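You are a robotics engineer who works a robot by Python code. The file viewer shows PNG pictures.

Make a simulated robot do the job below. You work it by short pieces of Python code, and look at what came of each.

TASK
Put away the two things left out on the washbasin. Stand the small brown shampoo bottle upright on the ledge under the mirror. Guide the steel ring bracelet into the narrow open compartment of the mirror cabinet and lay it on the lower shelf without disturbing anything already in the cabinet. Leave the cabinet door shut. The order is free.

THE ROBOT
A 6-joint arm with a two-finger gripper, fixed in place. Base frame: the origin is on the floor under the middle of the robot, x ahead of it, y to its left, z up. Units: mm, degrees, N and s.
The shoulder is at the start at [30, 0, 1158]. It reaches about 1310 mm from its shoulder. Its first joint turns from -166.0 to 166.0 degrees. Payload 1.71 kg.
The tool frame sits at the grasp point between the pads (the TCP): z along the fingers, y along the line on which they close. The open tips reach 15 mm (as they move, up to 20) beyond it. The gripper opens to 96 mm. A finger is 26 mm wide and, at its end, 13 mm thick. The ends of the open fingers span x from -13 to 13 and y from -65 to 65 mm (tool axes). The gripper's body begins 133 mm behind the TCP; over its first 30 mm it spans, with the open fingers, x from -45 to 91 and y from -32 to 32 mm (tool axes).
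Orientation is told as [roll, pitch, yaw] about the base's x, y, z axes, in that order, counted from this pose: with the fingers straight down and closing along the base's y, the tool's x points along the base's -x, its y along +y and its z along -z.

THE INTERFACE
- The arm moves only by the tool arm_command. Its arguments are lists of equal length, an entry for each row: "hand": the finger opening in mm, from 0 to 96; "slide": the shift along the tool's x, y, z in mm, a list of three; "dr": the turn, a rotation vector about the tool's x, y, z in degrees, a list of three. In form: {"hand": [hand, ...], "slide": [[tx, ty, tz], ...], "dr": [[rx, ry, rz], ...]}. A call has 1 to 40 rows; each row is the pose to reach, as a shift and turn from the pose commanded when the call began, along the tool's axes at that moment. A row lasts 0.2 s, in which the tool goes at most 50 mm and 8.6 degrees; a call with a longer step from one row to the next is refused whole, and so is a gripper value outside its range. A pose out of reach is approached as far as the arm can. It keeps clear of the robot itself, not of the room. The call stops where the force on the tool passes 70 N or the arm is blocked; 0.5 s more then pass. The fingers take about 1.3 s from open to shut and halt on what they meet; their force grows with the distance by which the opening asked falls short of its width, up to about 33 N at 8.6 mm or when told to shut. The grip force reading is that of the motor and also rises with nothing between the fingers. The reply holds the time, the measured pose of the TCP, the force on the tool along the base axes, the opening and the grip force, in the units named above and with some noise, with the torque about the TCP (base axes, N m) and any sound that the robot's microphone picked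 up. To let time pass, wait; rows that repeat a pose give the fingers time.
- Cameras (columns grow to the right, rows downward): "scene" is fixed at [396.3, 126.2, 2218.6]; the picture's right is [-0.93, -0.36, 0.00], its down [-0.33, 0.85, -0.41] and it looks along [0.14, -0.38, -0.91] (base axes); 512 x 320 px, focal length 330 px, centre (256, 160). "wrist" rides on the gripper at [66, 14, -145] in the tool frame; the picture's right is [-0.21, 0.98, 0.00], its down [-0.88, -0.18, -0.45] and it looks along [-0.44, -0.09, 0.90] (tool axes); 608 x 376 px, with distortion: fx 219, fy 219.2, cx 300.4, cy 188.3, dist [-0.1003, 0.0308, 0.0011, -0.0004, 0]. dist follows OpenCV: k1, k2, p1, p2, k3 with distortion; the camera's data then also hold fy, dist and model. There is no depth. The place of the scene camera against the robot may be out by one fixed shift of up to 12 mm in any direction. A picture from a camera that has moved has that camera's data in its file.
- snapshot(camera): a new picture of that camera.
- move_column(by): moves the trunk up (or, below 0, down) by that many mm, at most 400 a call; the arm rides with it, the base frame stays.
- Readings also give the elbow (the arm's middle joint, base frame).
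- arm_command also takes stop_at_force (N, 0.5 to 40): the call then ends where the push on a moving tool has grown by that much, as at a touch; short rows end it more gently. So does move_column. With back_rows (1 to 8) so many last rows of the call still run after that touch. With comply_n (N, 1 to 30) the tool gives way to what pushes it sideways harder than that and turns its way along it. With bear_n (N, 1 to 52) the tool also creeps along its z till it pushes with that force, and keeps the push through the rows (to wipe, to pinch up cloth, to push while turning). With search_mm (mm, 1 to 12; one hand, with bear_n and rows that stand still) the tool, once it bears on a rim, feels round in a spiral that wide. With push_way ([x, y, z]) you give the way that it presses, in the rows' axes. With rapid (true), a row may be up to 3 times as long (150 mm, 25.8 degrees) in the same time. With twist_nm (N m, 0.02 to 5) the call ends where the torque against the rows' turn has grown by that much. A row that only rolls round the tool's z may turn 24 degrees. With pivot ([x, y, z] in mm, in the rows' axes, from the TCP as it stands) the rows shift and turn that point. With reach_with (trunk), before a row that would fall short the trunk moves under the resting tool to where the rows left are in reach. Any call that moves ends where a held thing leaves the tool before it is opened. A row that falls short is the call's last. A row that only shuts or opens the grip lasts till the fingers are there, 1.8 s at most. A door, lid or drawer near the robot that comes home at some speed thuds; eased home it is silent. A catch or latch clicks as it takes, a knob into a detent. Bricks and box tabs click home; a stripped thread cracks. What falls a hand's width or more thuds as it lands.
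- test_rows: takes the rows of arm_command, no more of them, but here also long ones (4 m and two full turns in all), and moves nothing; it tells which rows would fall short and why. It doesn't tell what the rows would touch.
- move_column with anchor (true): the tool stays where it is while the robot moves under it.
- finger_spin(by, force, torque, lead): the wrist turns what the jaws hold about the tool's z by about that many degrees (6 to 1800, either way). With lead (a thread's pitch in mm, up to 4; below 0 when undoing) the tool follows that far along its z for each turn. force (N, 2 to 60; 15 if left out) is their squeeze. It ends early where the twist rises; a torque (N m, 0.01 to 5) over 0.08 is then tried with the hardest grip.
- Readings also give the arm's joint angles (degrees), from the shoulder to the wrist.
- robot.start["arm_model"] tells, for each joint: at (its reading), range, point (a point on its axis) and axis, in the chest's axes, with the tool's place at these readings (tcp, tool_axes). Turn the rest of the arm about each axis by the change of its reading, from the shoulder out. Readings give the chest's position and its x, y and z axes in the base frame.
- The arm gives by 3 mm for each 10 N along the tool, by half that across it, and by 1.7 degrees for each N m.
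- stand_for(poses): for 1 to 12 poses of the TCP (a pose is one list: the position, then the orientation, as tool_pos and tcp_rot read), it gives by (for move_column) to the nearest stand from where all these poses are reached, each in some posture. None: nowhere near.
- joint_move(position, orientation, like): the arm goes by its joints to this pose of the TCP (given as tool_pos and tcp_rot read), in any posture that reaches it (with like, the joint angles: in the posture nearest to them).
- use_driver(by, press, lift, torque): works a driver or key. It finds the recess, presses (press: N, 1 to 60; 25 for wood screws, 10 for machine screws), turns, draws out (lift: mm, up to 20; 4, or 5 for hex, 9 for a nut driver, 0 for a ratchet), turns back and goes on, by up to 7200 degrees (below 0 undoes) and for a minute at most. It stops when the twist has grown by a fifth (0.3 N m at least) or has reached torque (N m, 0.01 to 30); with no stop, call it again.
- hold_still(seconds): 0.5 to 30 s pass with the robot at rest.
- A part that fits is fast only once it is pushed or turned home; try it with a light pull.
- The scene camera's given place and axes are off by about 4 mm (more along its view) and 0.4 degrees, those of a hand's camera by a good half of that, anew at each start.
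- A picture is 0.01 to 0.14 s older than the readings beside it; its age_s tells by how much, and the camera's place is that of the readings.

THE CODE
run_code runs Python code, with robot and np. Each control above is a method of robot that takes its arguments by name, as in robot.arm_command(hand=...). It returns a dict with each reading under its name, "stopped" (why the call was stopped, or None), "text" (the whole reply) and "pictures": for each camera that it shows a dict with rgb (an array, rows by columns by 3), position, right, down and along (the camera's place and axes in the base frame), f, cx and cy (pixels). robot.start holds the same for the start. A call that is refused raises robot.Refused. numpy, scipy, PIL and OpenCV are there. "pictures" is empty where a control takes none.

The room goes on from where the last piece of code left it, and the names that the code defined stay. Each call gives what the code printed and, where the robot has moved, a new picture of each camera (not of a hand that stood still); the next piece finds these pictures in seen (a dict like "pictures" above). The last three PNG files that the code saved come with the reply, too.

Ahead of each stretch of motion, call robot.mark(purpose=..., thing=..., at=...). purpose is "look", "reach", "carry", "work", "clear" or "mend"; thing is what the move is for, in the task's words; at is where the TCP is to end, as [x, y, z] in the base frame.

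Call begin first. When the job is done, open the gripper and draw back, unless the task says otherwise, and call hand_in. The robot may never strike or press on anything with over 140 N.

Request:
begin()

```text
The code runs in /workdir/runs/start0.
t: 0.0
tool_pos: [468.2, -269.7, 1611.4]
tcp_rot: [-0.1, 0.0, 0.0]
ft_force: [0.7, -0.1, 0.7]
moment: [0.0, 0.0, 0.03]
gripper_width: 96.0
gripper_force: 0.0
joint angles: [33.3, -2.0, 0.0, 62.3, 0.4, 89.3, -33.3]
elbow: [15.2, 7.9, 1656.7]
trunk travel left (down, up): [-325.0, 65.0]
chest position: [18.4, -0.2, 1157.8]
chest axes: [[0.9999, 0.0002, -0.0156], [-0.0002, 1.0, 0.0], [0.0156, 0.0, 0.9999]]
at 0 s; pictures: scene, wrist
```

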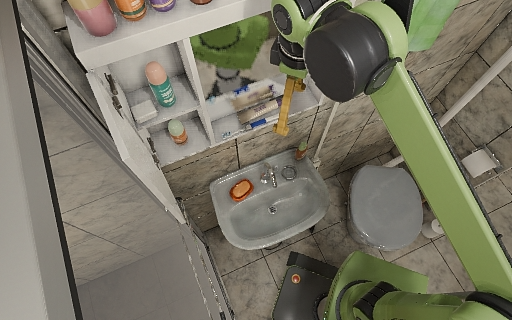

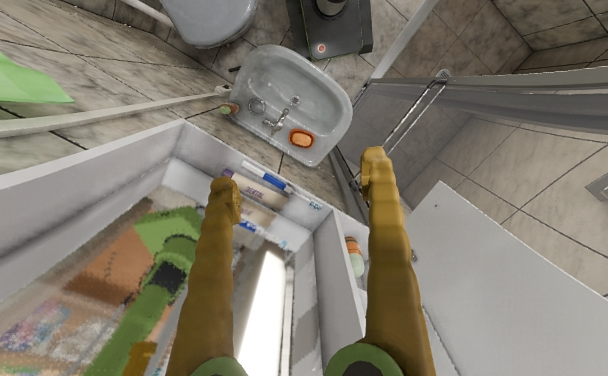

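```python
from PIL import Image
import cv2, json
print(robot.start.keys())
for k,v in robot.start.items():
    if k not in ('pictures','text'): print(k, v)
for c,p in robot.start['pictures'].items():
    print(c, {k:v for k,v in p.items() if k!='rgb'}, p['rgb'].shape)
def big(p, name, box=None, s=3):
    a=p['rgb']
    if box is not None:
        x0,y0,x1,y1=box
        a=a[y0:y1,x0:x1]
    im=Image.fromarray(a.astype(np.uint8)).resize((a.shape[1]*s,a.shape[0]*s),Image.LANCZOS)
    im.save(name)
P0=robot.start['pictures']
big(P0['scene'],'s0.png',s=3)
big(P0['wrist'],'w0.png',s=3)
```

```text
dict_keys(['stopped', 'text', 't', 'tool_pos', 'tcp_rot', 'ft_force', 'moment', 'gripper_width', 'gripper_force', 'joint angles', 'elbow', 'trunk travel left (down, up)', 'chest position', 'chest axes', 'pictures', 'arm_model'])
stopped None
t 0.0
tool_pos [468.2, -269.7, 1611.4]
tcp_rot [-0.1, 0.0, 0.0]
ft_force [0.7, -0.1, 0.7]
moment [0.0, 0.0, 0.03]
gripper_width 96.0
gripper_force 0.0
joint angles [33.3, -2.0, 0.0, 62.3, 0.4, 89.3, -33.3]
elbow [15.2, 7.9, 1656.7]
trunk travel left (down, up) [-325.0, 65.0]
chest position [18.4, -0.2, 1157.8]
chest axes [[0.9999, 0.0002, -0.0156], [-0.0002, 1.0, 0.0], [0.0156, 0.0, 0.9999]]
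arm_model {'at': [33.32, -2.04, 0.0, 62.34, 0.4, 89.26, -33.32], 'range': [[-164.0, 164.0], [-52.0, 84.0], [0.0, 0.0], [28.0, 167.0], [-164.0, 164.0], [-115.0, 115.0], [-172.0, 172.0]], 'point': [[14.7, 0.0, -177.4], [11.9, 0.0, 0.6], [5.1, 2.9, 150.2], [-10.7, 9.8, 499.2], [327.0, -214.4, 718.4], [410.5, -269.3, 719.7], [412.5, -269.4, 654.7]], 'axis': [[0.0156, 0.0, -0.9999], [0.0, 0.0, 0.0], [0.0, 0.0, 0.0], [0.0, 0.0, 0.0], [0.8355, -0.5493, 0.013], [0.5491, 0.8356, 0.0155], [0.0302, -0.0013, -0.9996]], 'slides': [False, False, False, False, False, False, False], 'tcp': [418.1, -269.7, 467.8], 'tool_axes': [[-0.9996, -0.0001, -0.0302], [0.0, 1.0, -0.0013], [0.0302, -0.0013, -0.9996]]}
scene {'position': array([ 396.3,  126.2, 2218.6]), 'right': array([-0.9341, -0.3569,  0.    ]), 'down': array([-0.3263,  0.854 , -0.4051]), 'along': array([ 0.1446, -0.3785, -0.9143]), 'f': 329.7, 'cx': 256.0, 'cy': 160.0, 'age_s': 0.1} (320, 512, 3)
wrist {'position': array([ 403.7, -255.5, 1755.9]), 'right': array([ 0.2046,  0.9789, -0.0019]), 'down': array([ 0.8779, -0.1826,  0.4428]), 'along': array([ 0.4332, -0.0922, -0.8966]), 'f': 219.0, 'cx': 300.4, 'cy': 188.3, 'fy': 219.2, 'dist': array([-0.1003,  0.0308,  0.0011, -0.0004,  0.    ]), 'model': 'radial', 'age_s': 0.106} (376, 608, 3)
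at 0 s; pictures: s0.png, w0.png
```

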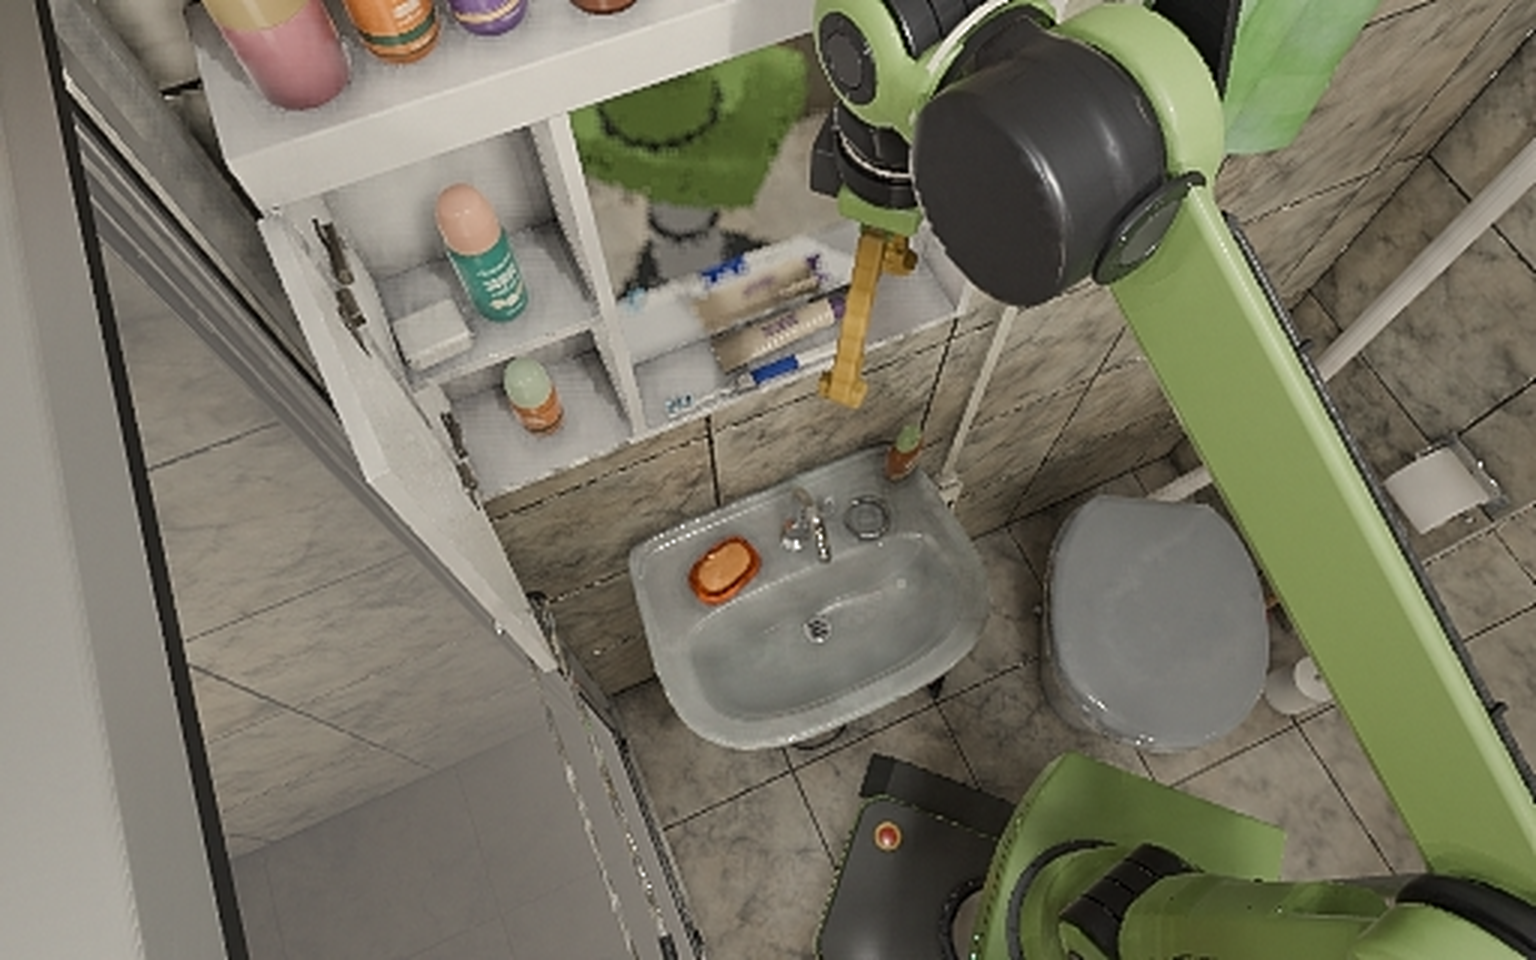

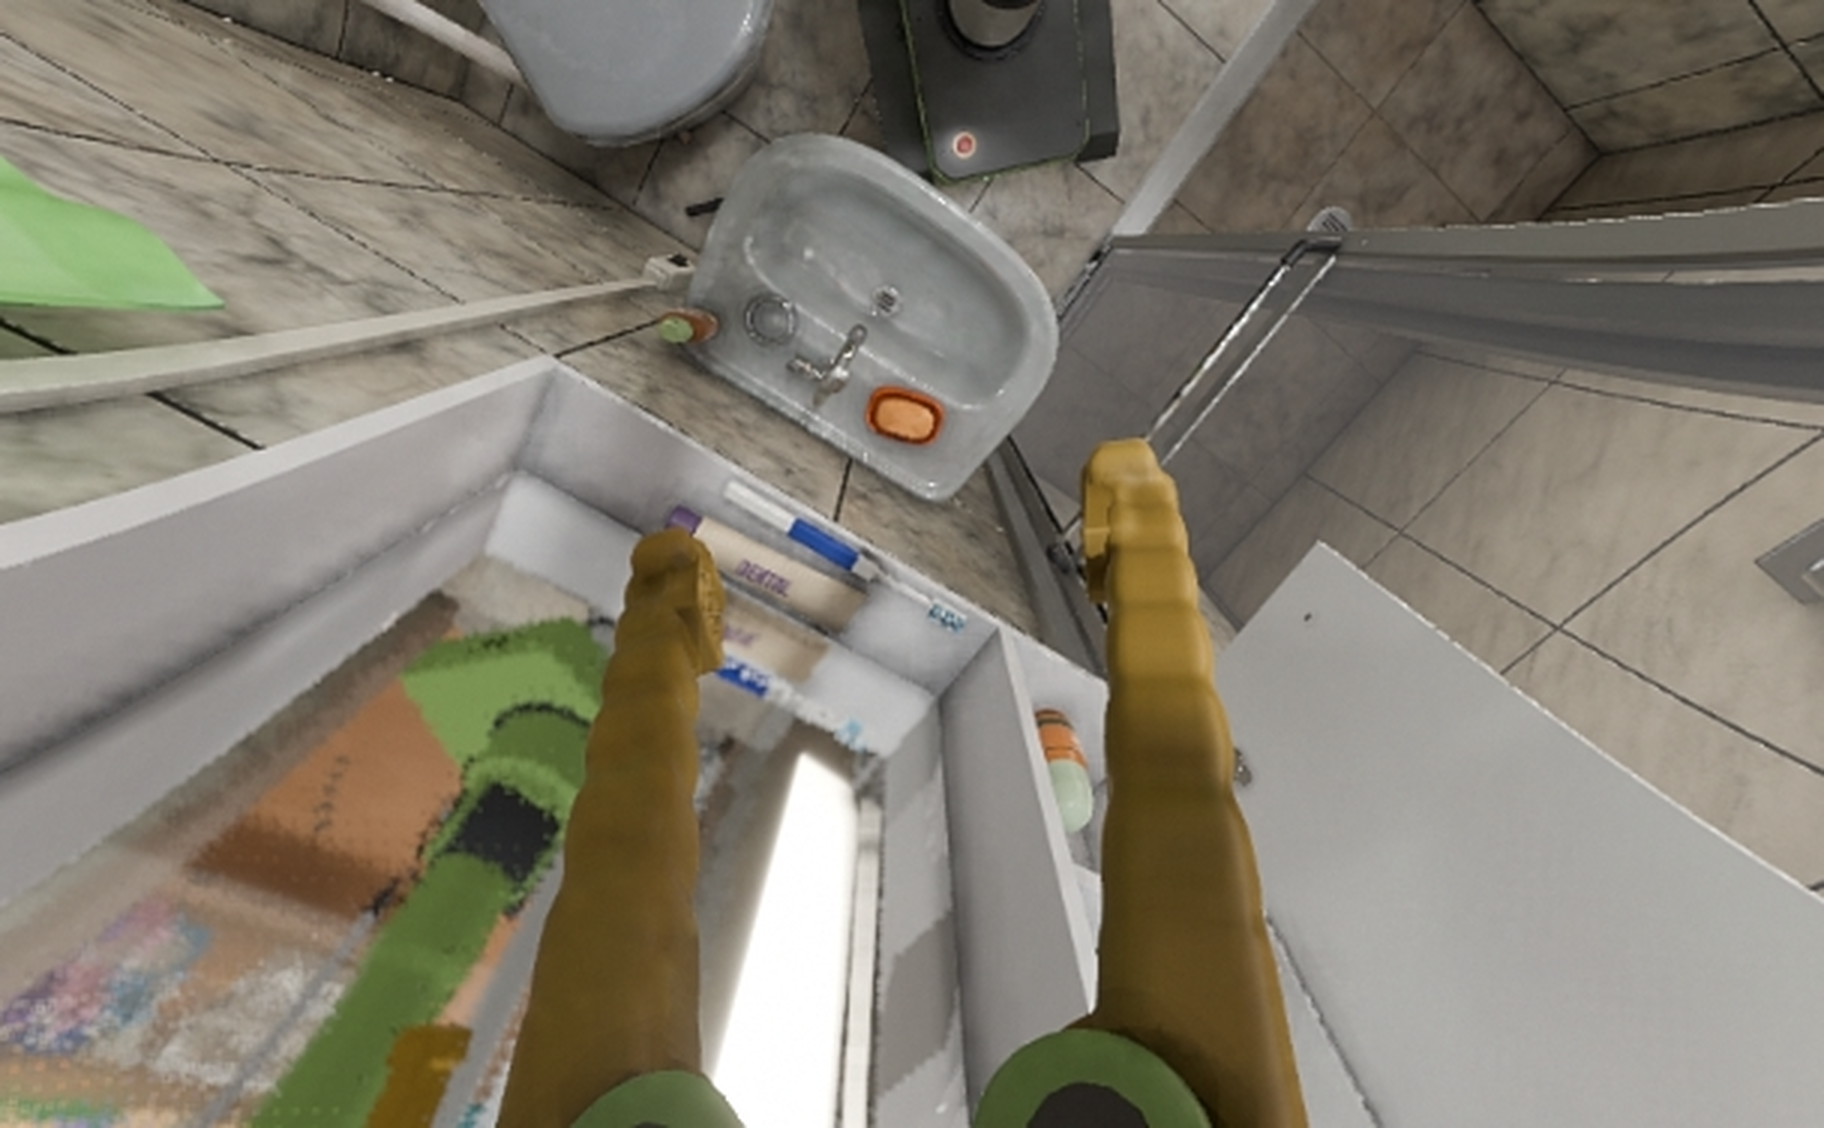

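```python
from scipy.spatial.transform import Rotation as Rot
np.set_printoptions(precision=1, suppress=True, linewidth=150)
def ray(p,u,v):
    if 'dist' in p and p.get('dist') is not None:
        K=np.array([[p['f'],0,p['cx']],[0,p.get('fy',p['f']),p['cy']],[0,0,1.]])
        x,y=cv2.undistortPointsIter(np.array([[[u,v]]],float),K,np.array(p['dist'],float),None,None,(3,100,1e-10))[0,0]
    else:
        x=(u-p['cx'])/p['f']; y=(v-p['cy'])/p['f']
    d=x*np.array(p['right'])+y*np.array(p['down'])+np.array(p['along'])
    return np.array(p['position'],float), d/np.linalg.norm(d)
def proj(p,X):
    X=np.atleast_2d(np.array(X,float))-p['position']
    c=np.stack([X@p['right'],X@p['down'],X@p['along']],1)
    x=c[:,0]/c[:,2]; y=c[:,1]/c[:,2]
    if 'dist' in p and p.get('dist') is not None:
        k1,k2,p1,p2,k3=p['dist']; r2=x*x+y*y
        g=1+k1*r2+k2*r2*r2+k3*r2**3
        x,y=x*g+2*p1*x*y+p2*(r2+2*x*x), y*g+p1*(r2+2*y*y)+2*p2*x*y
    return np.stack([x*p['f']+p['cx'], y*p.get('fy',p['f'])+p['cy']],1)
def tri(*obs):
    A=np.zeros((3,3)); b=np.zeros(3); rs=[]
    for p,u,v in obs:
        o,d=ray(p,u,v); M=np.eye(3)-np.outer(d,d); A+=M; b+=M@o; rs.append((o,M))
    X=np.linalg.solve(A,b)
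    return X,[round(float(np.linalg.norm(M@(X-o))),1) for o,M in rs]
def onz(p,u,v,z):
    o,d=ray(p,u,v); return o+d*(z-o[2])/d[2]
S=P0['scene']; W=P0['wrist']
pts={'soap':((724,570),(904,416)),'drain':((817,628),(886,301)),'brac':((867,517),(770,318)),'cap':((909,434),(675,329)),
'ledgeR':((958,315),(556,358)),'div':((636,437),(1003,629)),'doorB':((553,671),(1320,542)),'estop':((888,836),(964,145)),
'blue':((775,370),(823,543)),'bristle':((680,403),(946,615)),'rollcap':((527,375),(1074,808)),'spout':((823,556),(858,331))}
for k,(a,b) in pts.items():
    print(k,tri((S,a[0]/3,a[1]/3),(W,b[0]/3,b[1]/3)))
big(S,'a.png',(250,120,340,200),12)
big(W,'b.png',(205,70,310,150),12)
big(S,'c.png',(70,30,260,240),6)
```

```text
soap (array([ 630.1, -300.4,  793.8]), [0.6, 0.6])
drain (array([ 473.7, -295.9,  685.3]), [0.5, 0.5])
brac (array([ 453.9, -451.1,  814.8]), [1.1, 1.1])
cap (array([ 433.1, -535.6,  955.1]), [0.7, 0.7])
ledgeR (array([ 416.4, -467.7, 1365.6]), [0.4, 0.4])
div (array([ 674.4, -235.1, 1337.3]), [0.6, 0.6])
doorB (array([ 650.6,    4.7, 1334.2]), [0.7, 0.7])
estop (array([233.3, -90.6, 210. ]), [0.2, 0.2])
blue (array([ 568.2, -343.4, 1361. ]), [0.0, 0.0])
bristle (array([ 641. , -274.4, 1360.2]), [1.6, 1.6])
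rollcap (array([ 757.4, -212.8, 1442.3]), [1.7, 1.7])
spout (array([ 486.4, -327.4,  928.9]), [2.1, 2.1])
at 0 s; pictures: a.png, b.png, c.png
```

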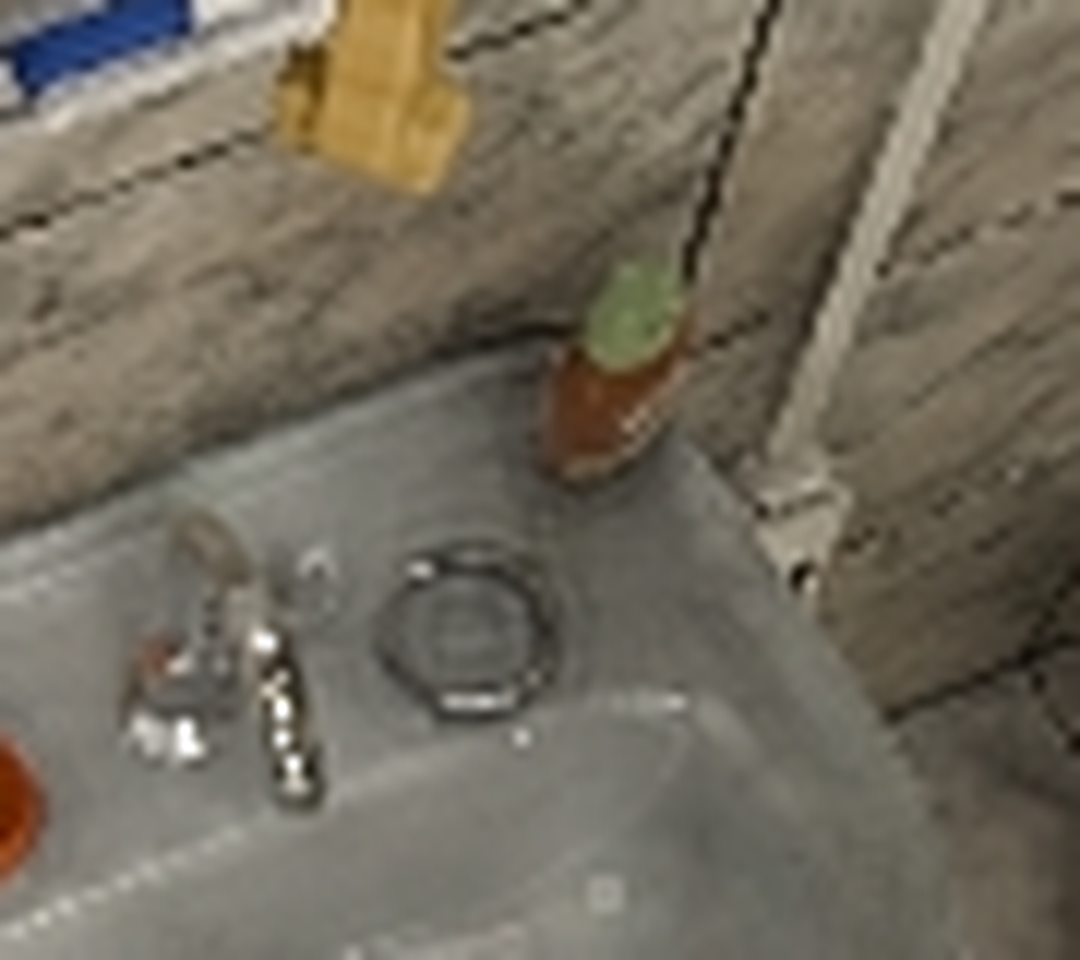

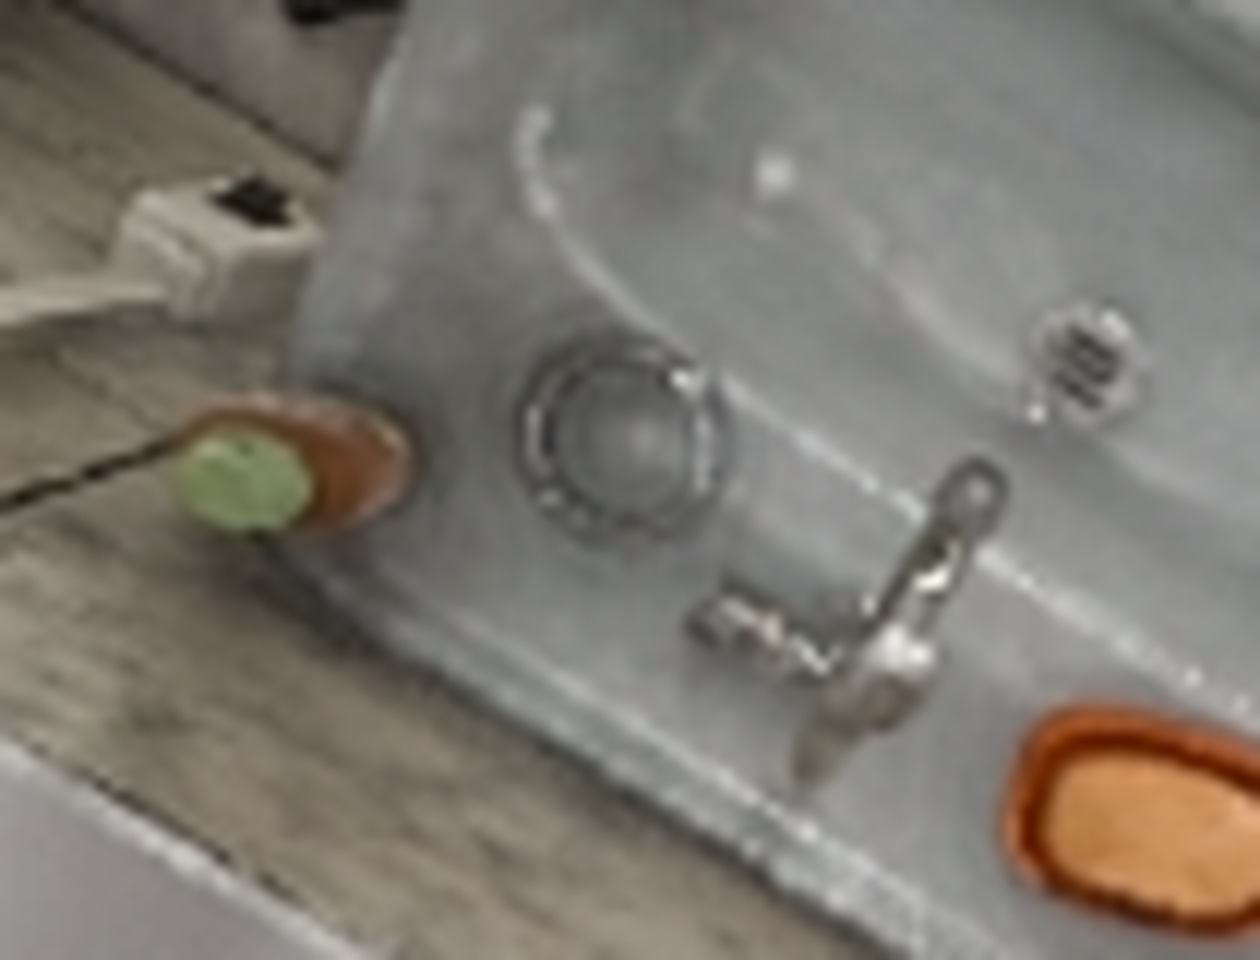

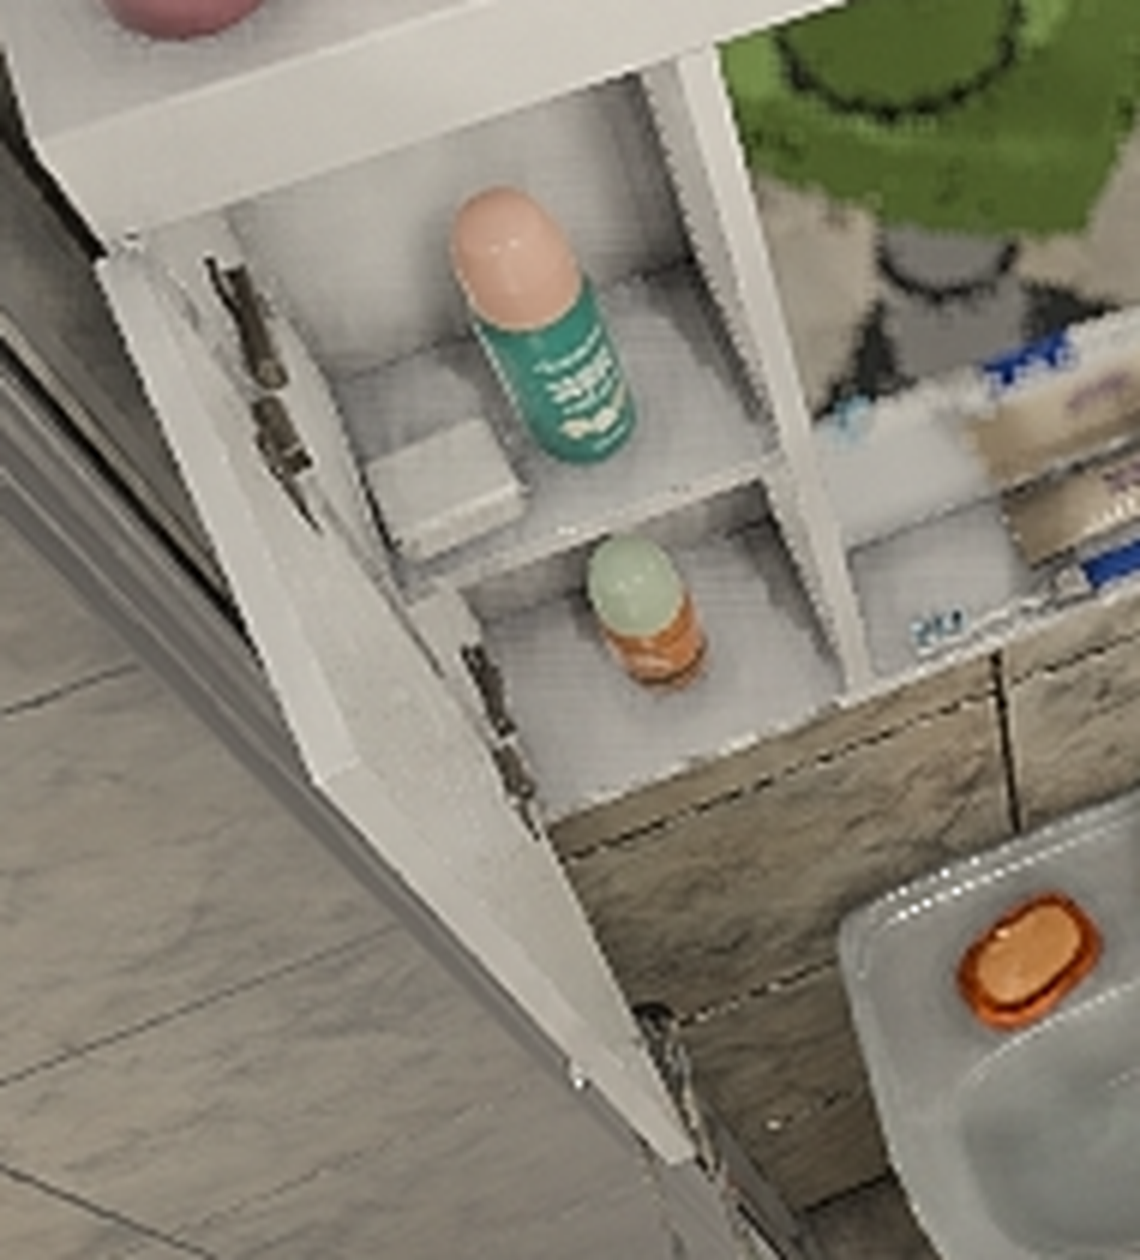

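```python
def avg(cam,n=8):
    acc=[]; 
    for i in range(n):
        r=robot.snapshot(camera=cam); p=r['pictures'][cam]; acc.append(p['rgb'].astype(float))
    q=dict(p); q['rgb']=np.clip(np.mean(acc,0),0,255).astype(np.uint8); q['std']=float(np.std(acc,0).mean())
    return q
S=avg('scene'); W=avg('wrist'); print(S['std'],W['std'])
from PIL import ImageDraw
def crop(p,name,box,s=8,step=10,pts=None,lines=None,gam=1.0):
    x0,y0,x1,y1=box
    a=p['rgb'][y0:y1,x0:x1]
    if gam!=1.0: a=(255*(a/255.)**gam).astype(np.uint8)
    im=Image.fromarray(a).resize((a.shape[1]*s,a.shape[0]*s),Image.BICUBIC)
    d=ImageDraw.Draw(im)
    for x in range((x0//step+1)*step,x1,step):
        d.line([((x-x0)*s,0),((x-x0)*s,8)],fill=(255,255,0)); d.text(((x-x0)*s+2,8),str(x),fill=(255,255,0))
    for y in range((y0//step+1)*step,y1,step):
        d.line([(0,(y-y0)*s),(8,(y-y0)*s)],fill=(255,255,0)); d.text((10,(y-y0)*s-5),str(y),fill=(255,255,0))
    if pts is not None:
        for u,v in proj(p,pts):
            X,Y=(u-x0)*s,(v-y0)*s; d.ellipse([X-3,Y-3,X+3,Y+3],outline=(255,0,0))
    if lines is not None:
        for L in lines:
            L=np.array(L,float)
            Q=np.concatenate([np.linspace(L[i],L[i+1],12) for i in range(len(L)-1)])
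            ok=(Q-p['position'])@p['along']>20
            uv=proj(p,Q[ok])
            if len(uv)>1: d.line([((u-x0)*s,(v-y0)*s) for u,v in uv],fill=(255,0,0),width=1)
    im.save(name)
crop(S,'a.png',(190,50,340,160),9)
crop(W,'b.png',(140,100,300,260),8)
crop(W,'c.png',(290,160,470,360),6)
```

```text
0.7002272620834636 4.626601478981899
at 0 s; pictures: a.png, b.png, c.png
```

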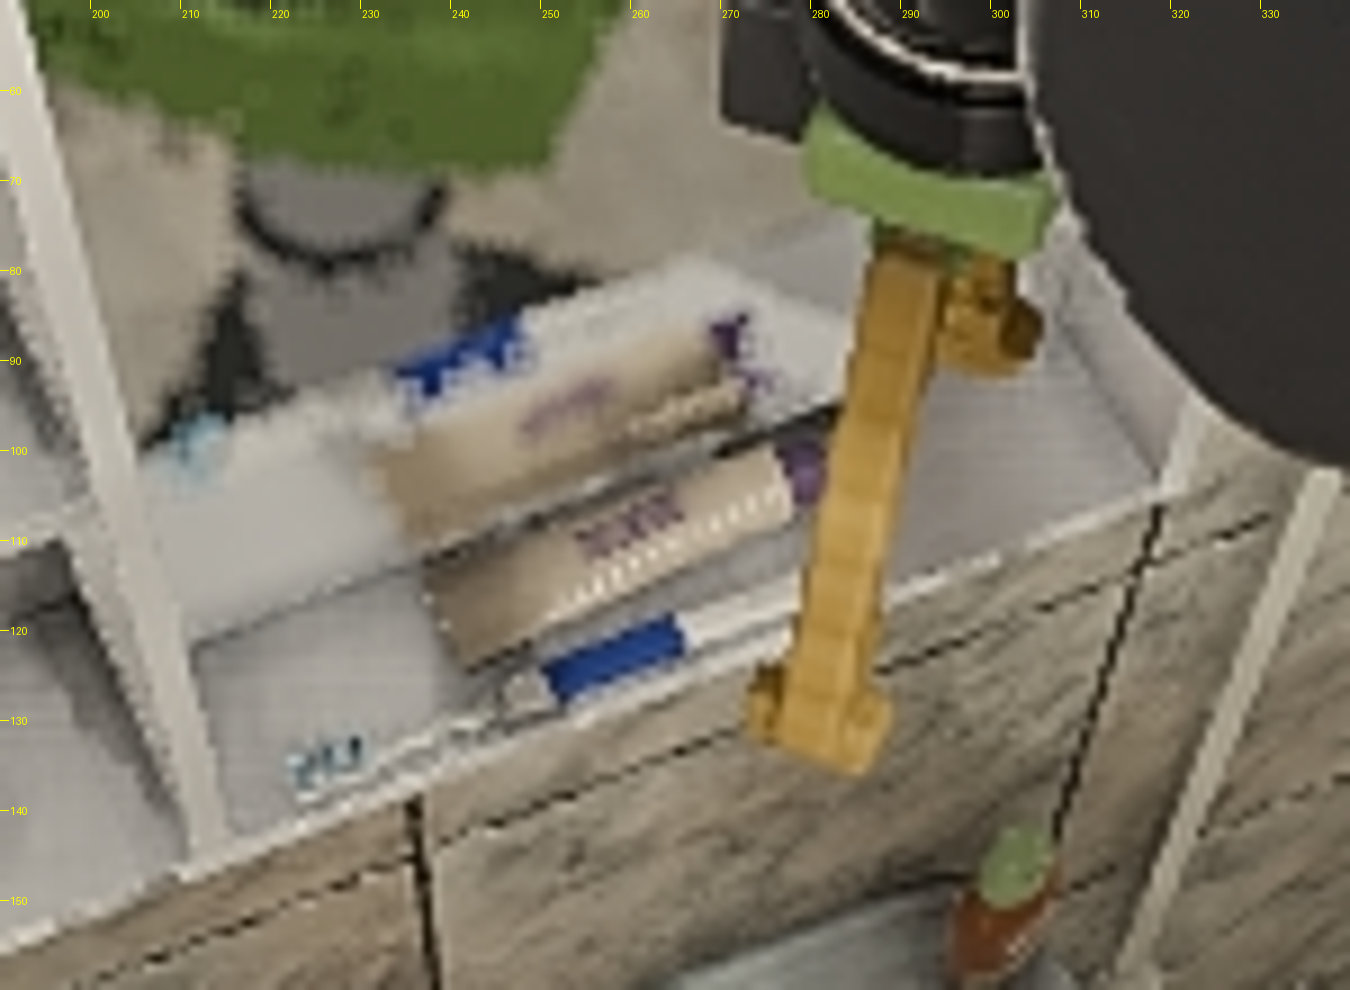

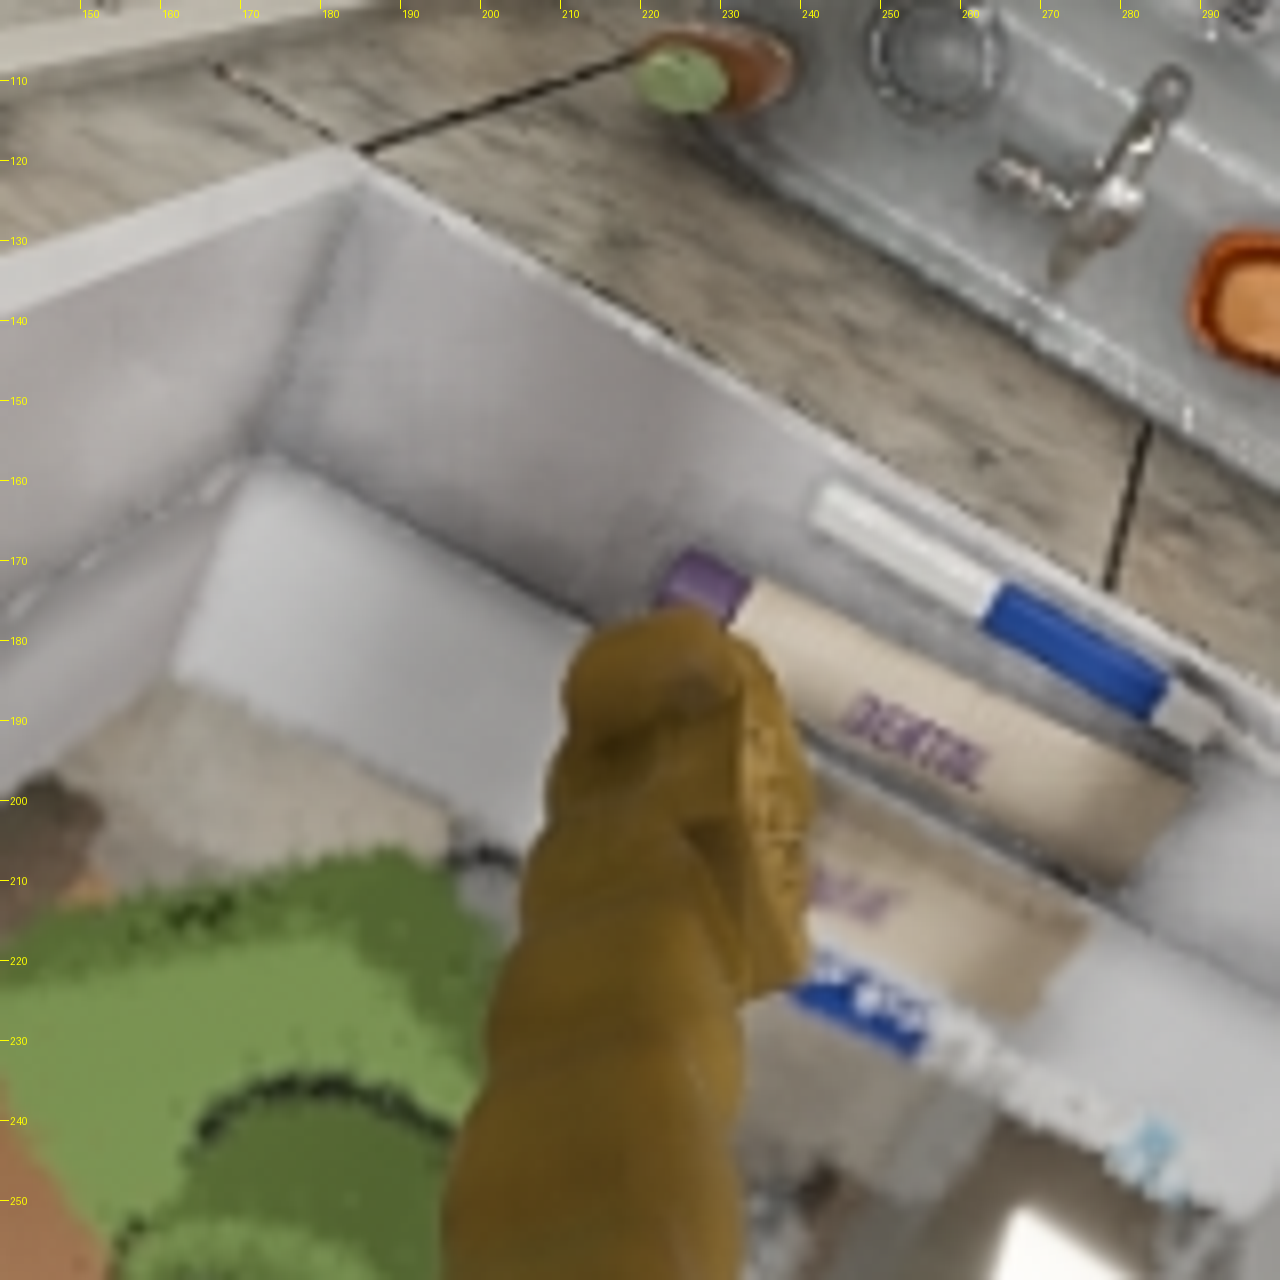

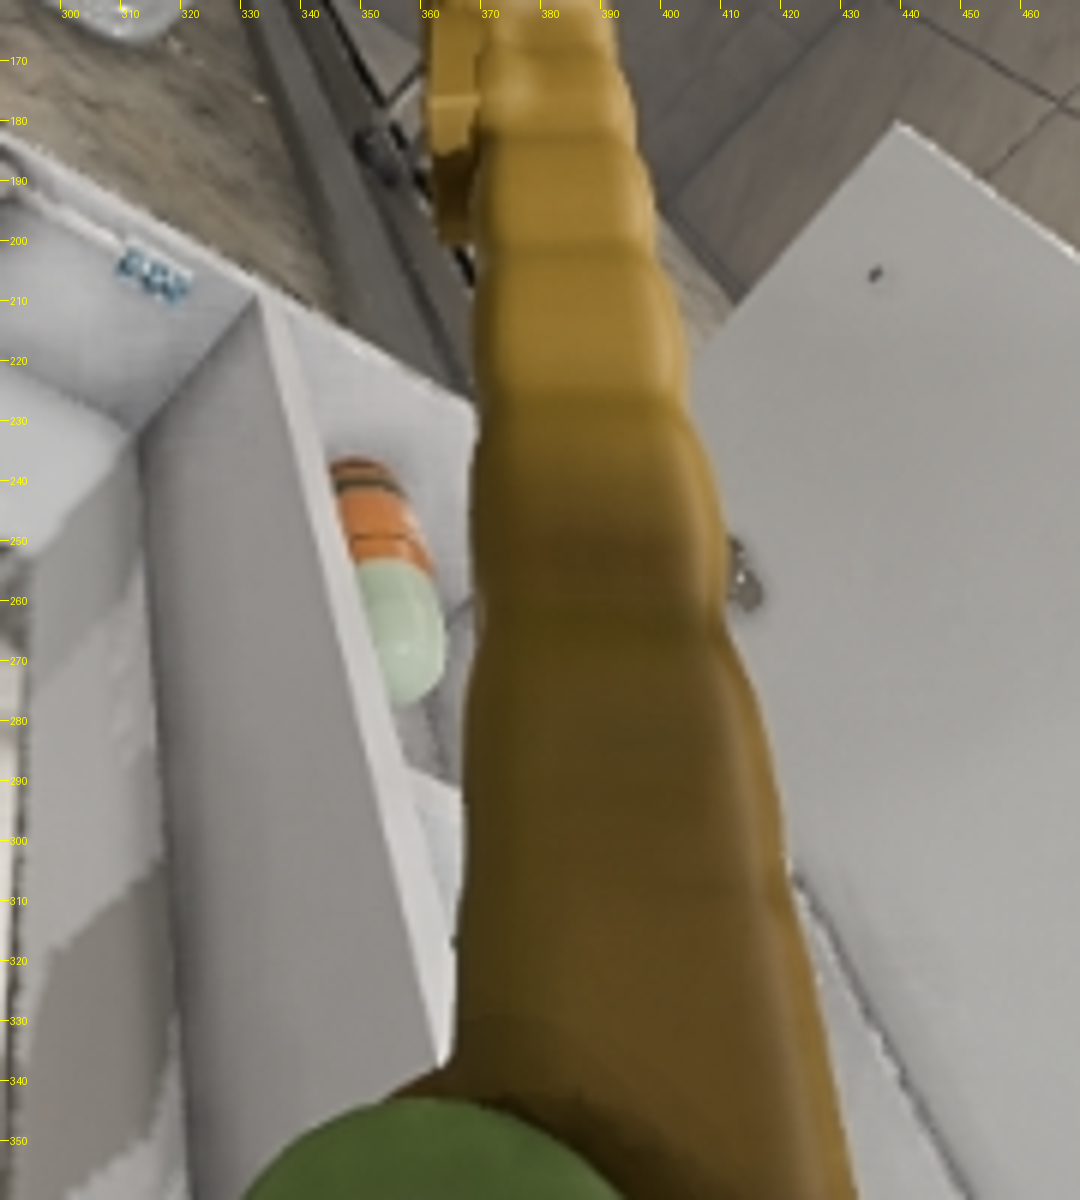

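```python
crop(S,'a.png',(125,95,225,180),13,gam=1.4)
crop(S,'b.png',(60,20,220,130),9,gam=1.4)
crop(S,'c.png',(90,130,260,320),6)
```

```text
at 0 s; pictures: a.png, b.png, c.png
```

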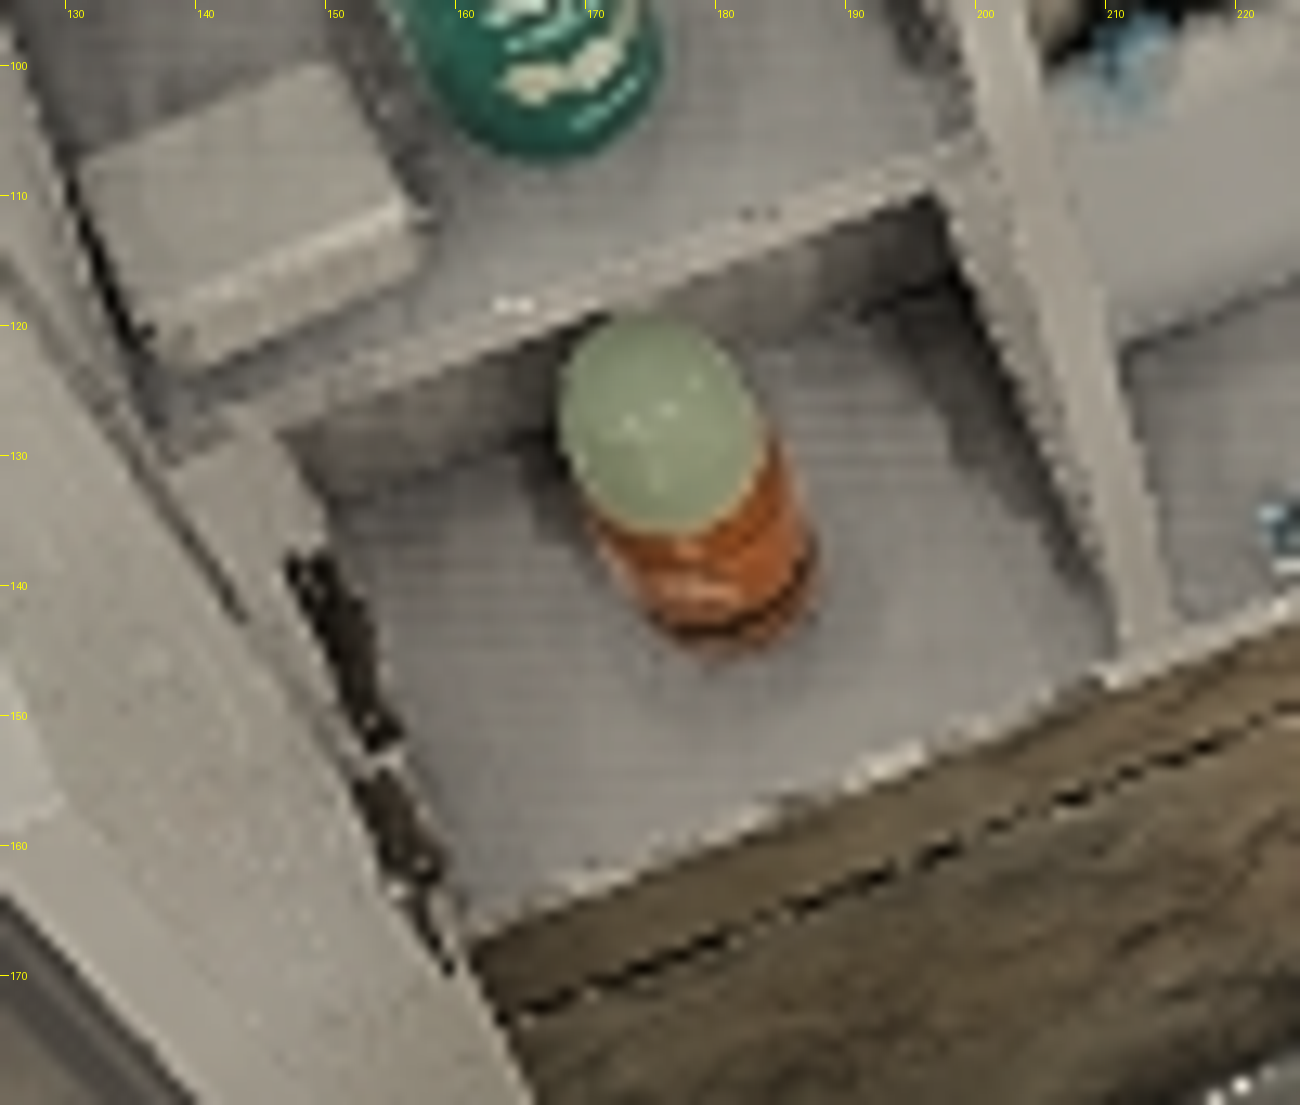

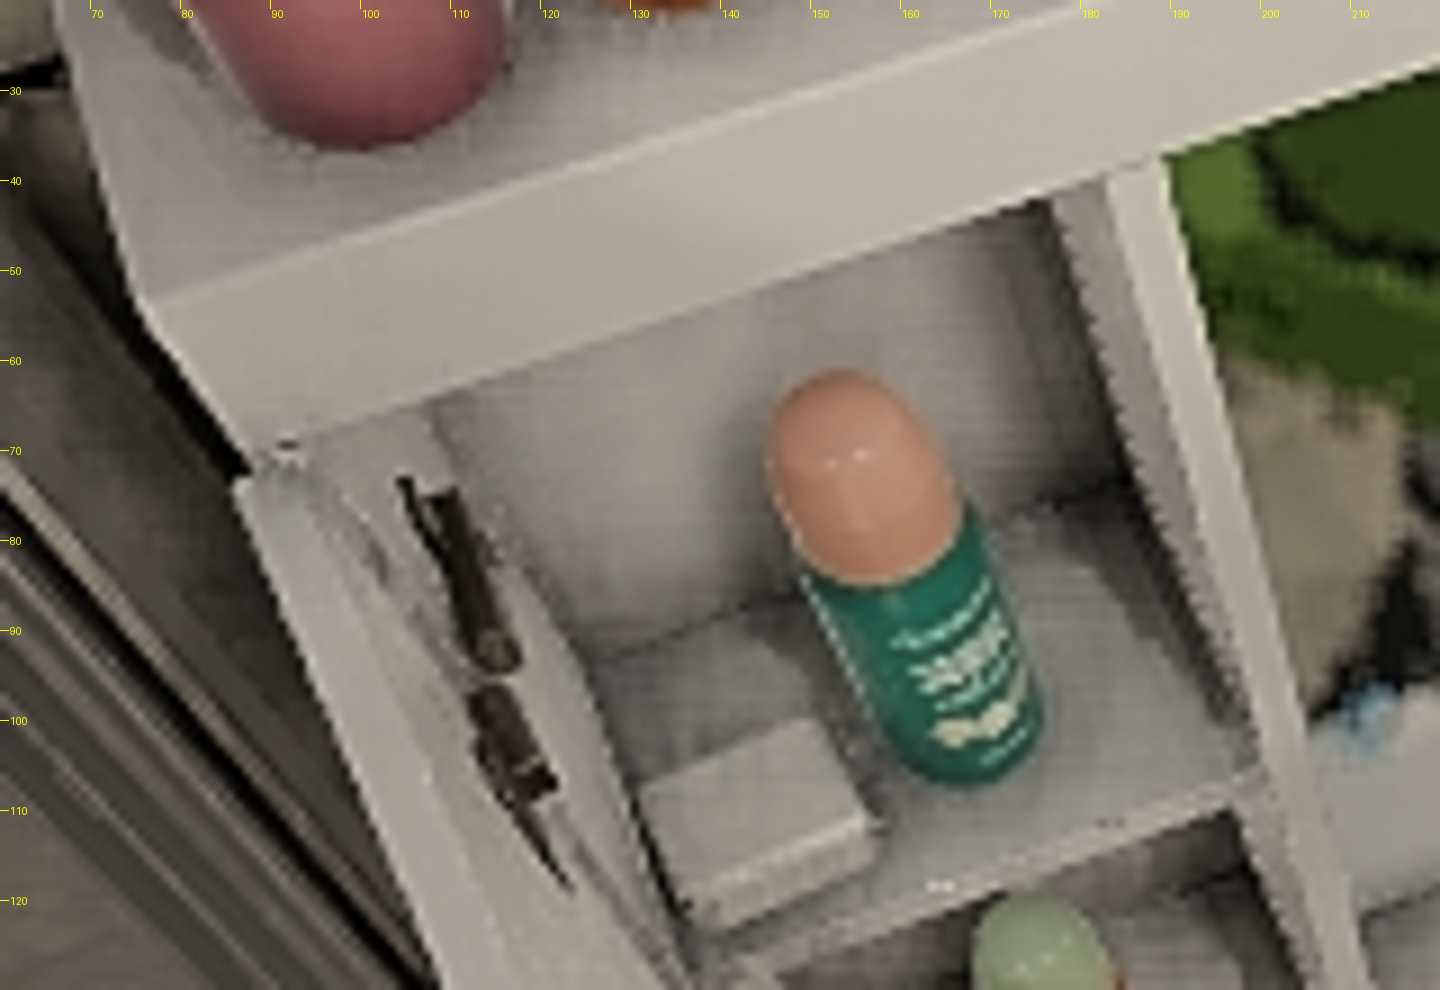

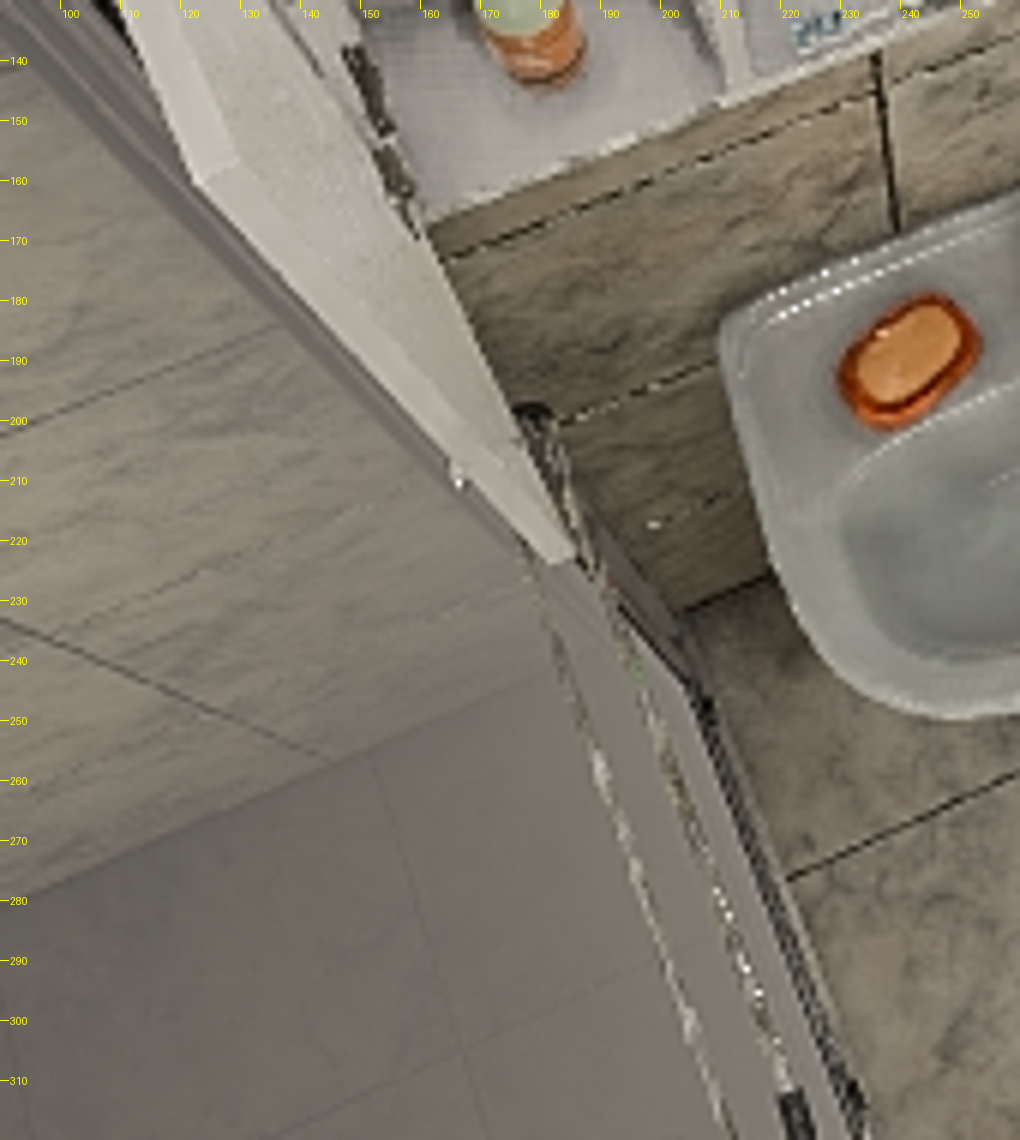

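```python
from scipy.optimize import least_squares
def wf(th):
    t=np.radians(th); return np.array([[np.cos(t),np.sin(t),0],[np.sin(t),-np.cos(t),0],[0,0,1.]]).T  # columns a,n,z (left-handed coords, only for positions)
def camadj(p,dx,dr):
    q=dict(p); R=Rot.from_rotvec(np.radians(dr)).as_matrix()
    q['position']=np.array(p['position'])+dx
    for k in('right','down','along'): q[k]=R@np.array(p[k])
    return q
init=dict(th=42,aR=0,nF=628,zL=1355,aD1=335,aD2=350,aL=510,nM=715,nB=740,zM=1520,nS=640,zT=1750,zTT=1790,aLL=525,dA=490,dN=440,zD=1345,dA2=505,dN2=438,zDT=1750,
          sx=0,sy=0,sz=0,srx=0,sry=0,srz=0,wrx=0,wry=0,wrz=0)
OB=[('S',('aR','nF','zL'),318.7,104.0),('S',('aD1','nF','zL'),215.2,143.7),('S',('aD2','nF','zL'),211.3,145.5),('S',('aL','nF','zL'),160.5,165.5),
('S',('aL','nB','zL'),150.3,133.5),('S',('aD2','nB','zL'),199,116.5),('S',('aL','nB','zM'),126.5,93.5),('S',('aD2','nB','zM'),185,74),
('S',('aD2','nS','zM'),199.3,105.5),('S',('aL','nS','zM'),138,128.5),('S',('aD2','nF','zT'),183,39.7),('S',('aD1','nF','zT'),189,37.5),('S',('aLL','nF','zT'),87,70.5),('S',('aLL','nF','zTT'),75.5,54.5),
('S',('dA','dN','zD'),186,222.5),('S',('dA2','dN2','zD'),182,224),('S',('dA','dN','zDT'),130,157),('S',('dA2','dN2','zDT'),122,160),
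('W',('aR','nF','zL'),185.7,122.2),('W',('aR','nM','zL'),172,156),('W',('aD1','nF','zL'),332.7,209.8),('W',('aD1','nM','zL'),313,232),('W',('dA','dN','zD'),439.3,180.5)]
keys=list(init)
def res(x):
    v=dict(zip(keys,x)); B=wf(v['th'])
    C={'S':camadj(S,np.array([v['sx'],v['sy'],v['sz']]),[v['srx'],v['sry'],v['srz']]),'W':camadj(W,np.zeros(3),[v['wrx'],v['wry'],v['wrz']])}
    r=[]
    for c,k,u,w in OB:
        r+=list((proj(C[c],B@np.array([v[i] for i in k]))[0]-[u,w])/0.7)
    r+=[v['sx']/7,v['sy']/7,v['sz']/7,v['srx']/.3,v['sry']/.3,v['srz']/.3,v['wrx']/.2,v['wry']/.2,v['wrz']/.2]
    # left finger's outer tip corner
    return np.array(r)
f=least_squares(res,[init[k] for k in keys]); M=dict(zip(keys,f.x))
sd=np.sqrt(np.diag(np.linalg.inv(f.jac.T@f.jac)))
for k,s_ in zip(keys,sd): print(k,round(M[k],1),'+-',round(s_,1))
print(f.fun)
```

```text
th 44.8 +- 0.3
aR -40.0 +- 4.7
nF 640.6 +- 3.7
zL 1342.4 +- 7.5
aD1 306.3 +- 4.3
aD2 319.2 +- 4.4
aL 472.8 +- 5.8
nM 717.8 +- 5.0
nB 751.9 +- 5.3
zM 1545.5 +- 5.9
nS 647.9 +- 4.5
zT 1767.2 +- 4.0
zTT 1806.5 +- 4.0
aLL 488.4 +- 6.0
dA 464.5 +- 5.3
dN 456.1 +- 2.5
zD 1332.7 +- 6.3
dA2 476.5 +- 5.5
dN2 456.1 +- 2.7
zDT 1764.6 +- 4.4
sx 4.8 +- 3.8
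sy 1.2 +- 5.4
sz -1.0 +- 5.9
srx 0.1 +- 0.2
sry 0.1 +- 0.2
srz 0.1 +- 0.2
wrx -0.0 +- 0.2
wry 0.0 +- 0.2
wrz 0.0 +- 0.2
[-0.1  0.1  0.4  0.5  0.1  0.2  1.3 -0.8  0.1  0.3 -0.6 -0.8 -0.6  0.9  1.1 -0.6  0.9  0.2 -0.5 -0.4 -1.3  0.1 -0.1  0.   0.1  0.3 -0.   0.  -0.4
  0.2 -0.8  0.6  0.2 -0.2  0.4 -0.3 -0.3  0.5  0.3 -0.8  0.1 -0.7 -0.2  1.1  0.  -0.2  0.7  0.2 -0.1  0.3  0.4  0.2 -0.   0.   0. ]
at 0 s; pictures: none, as the robot has not moved
```

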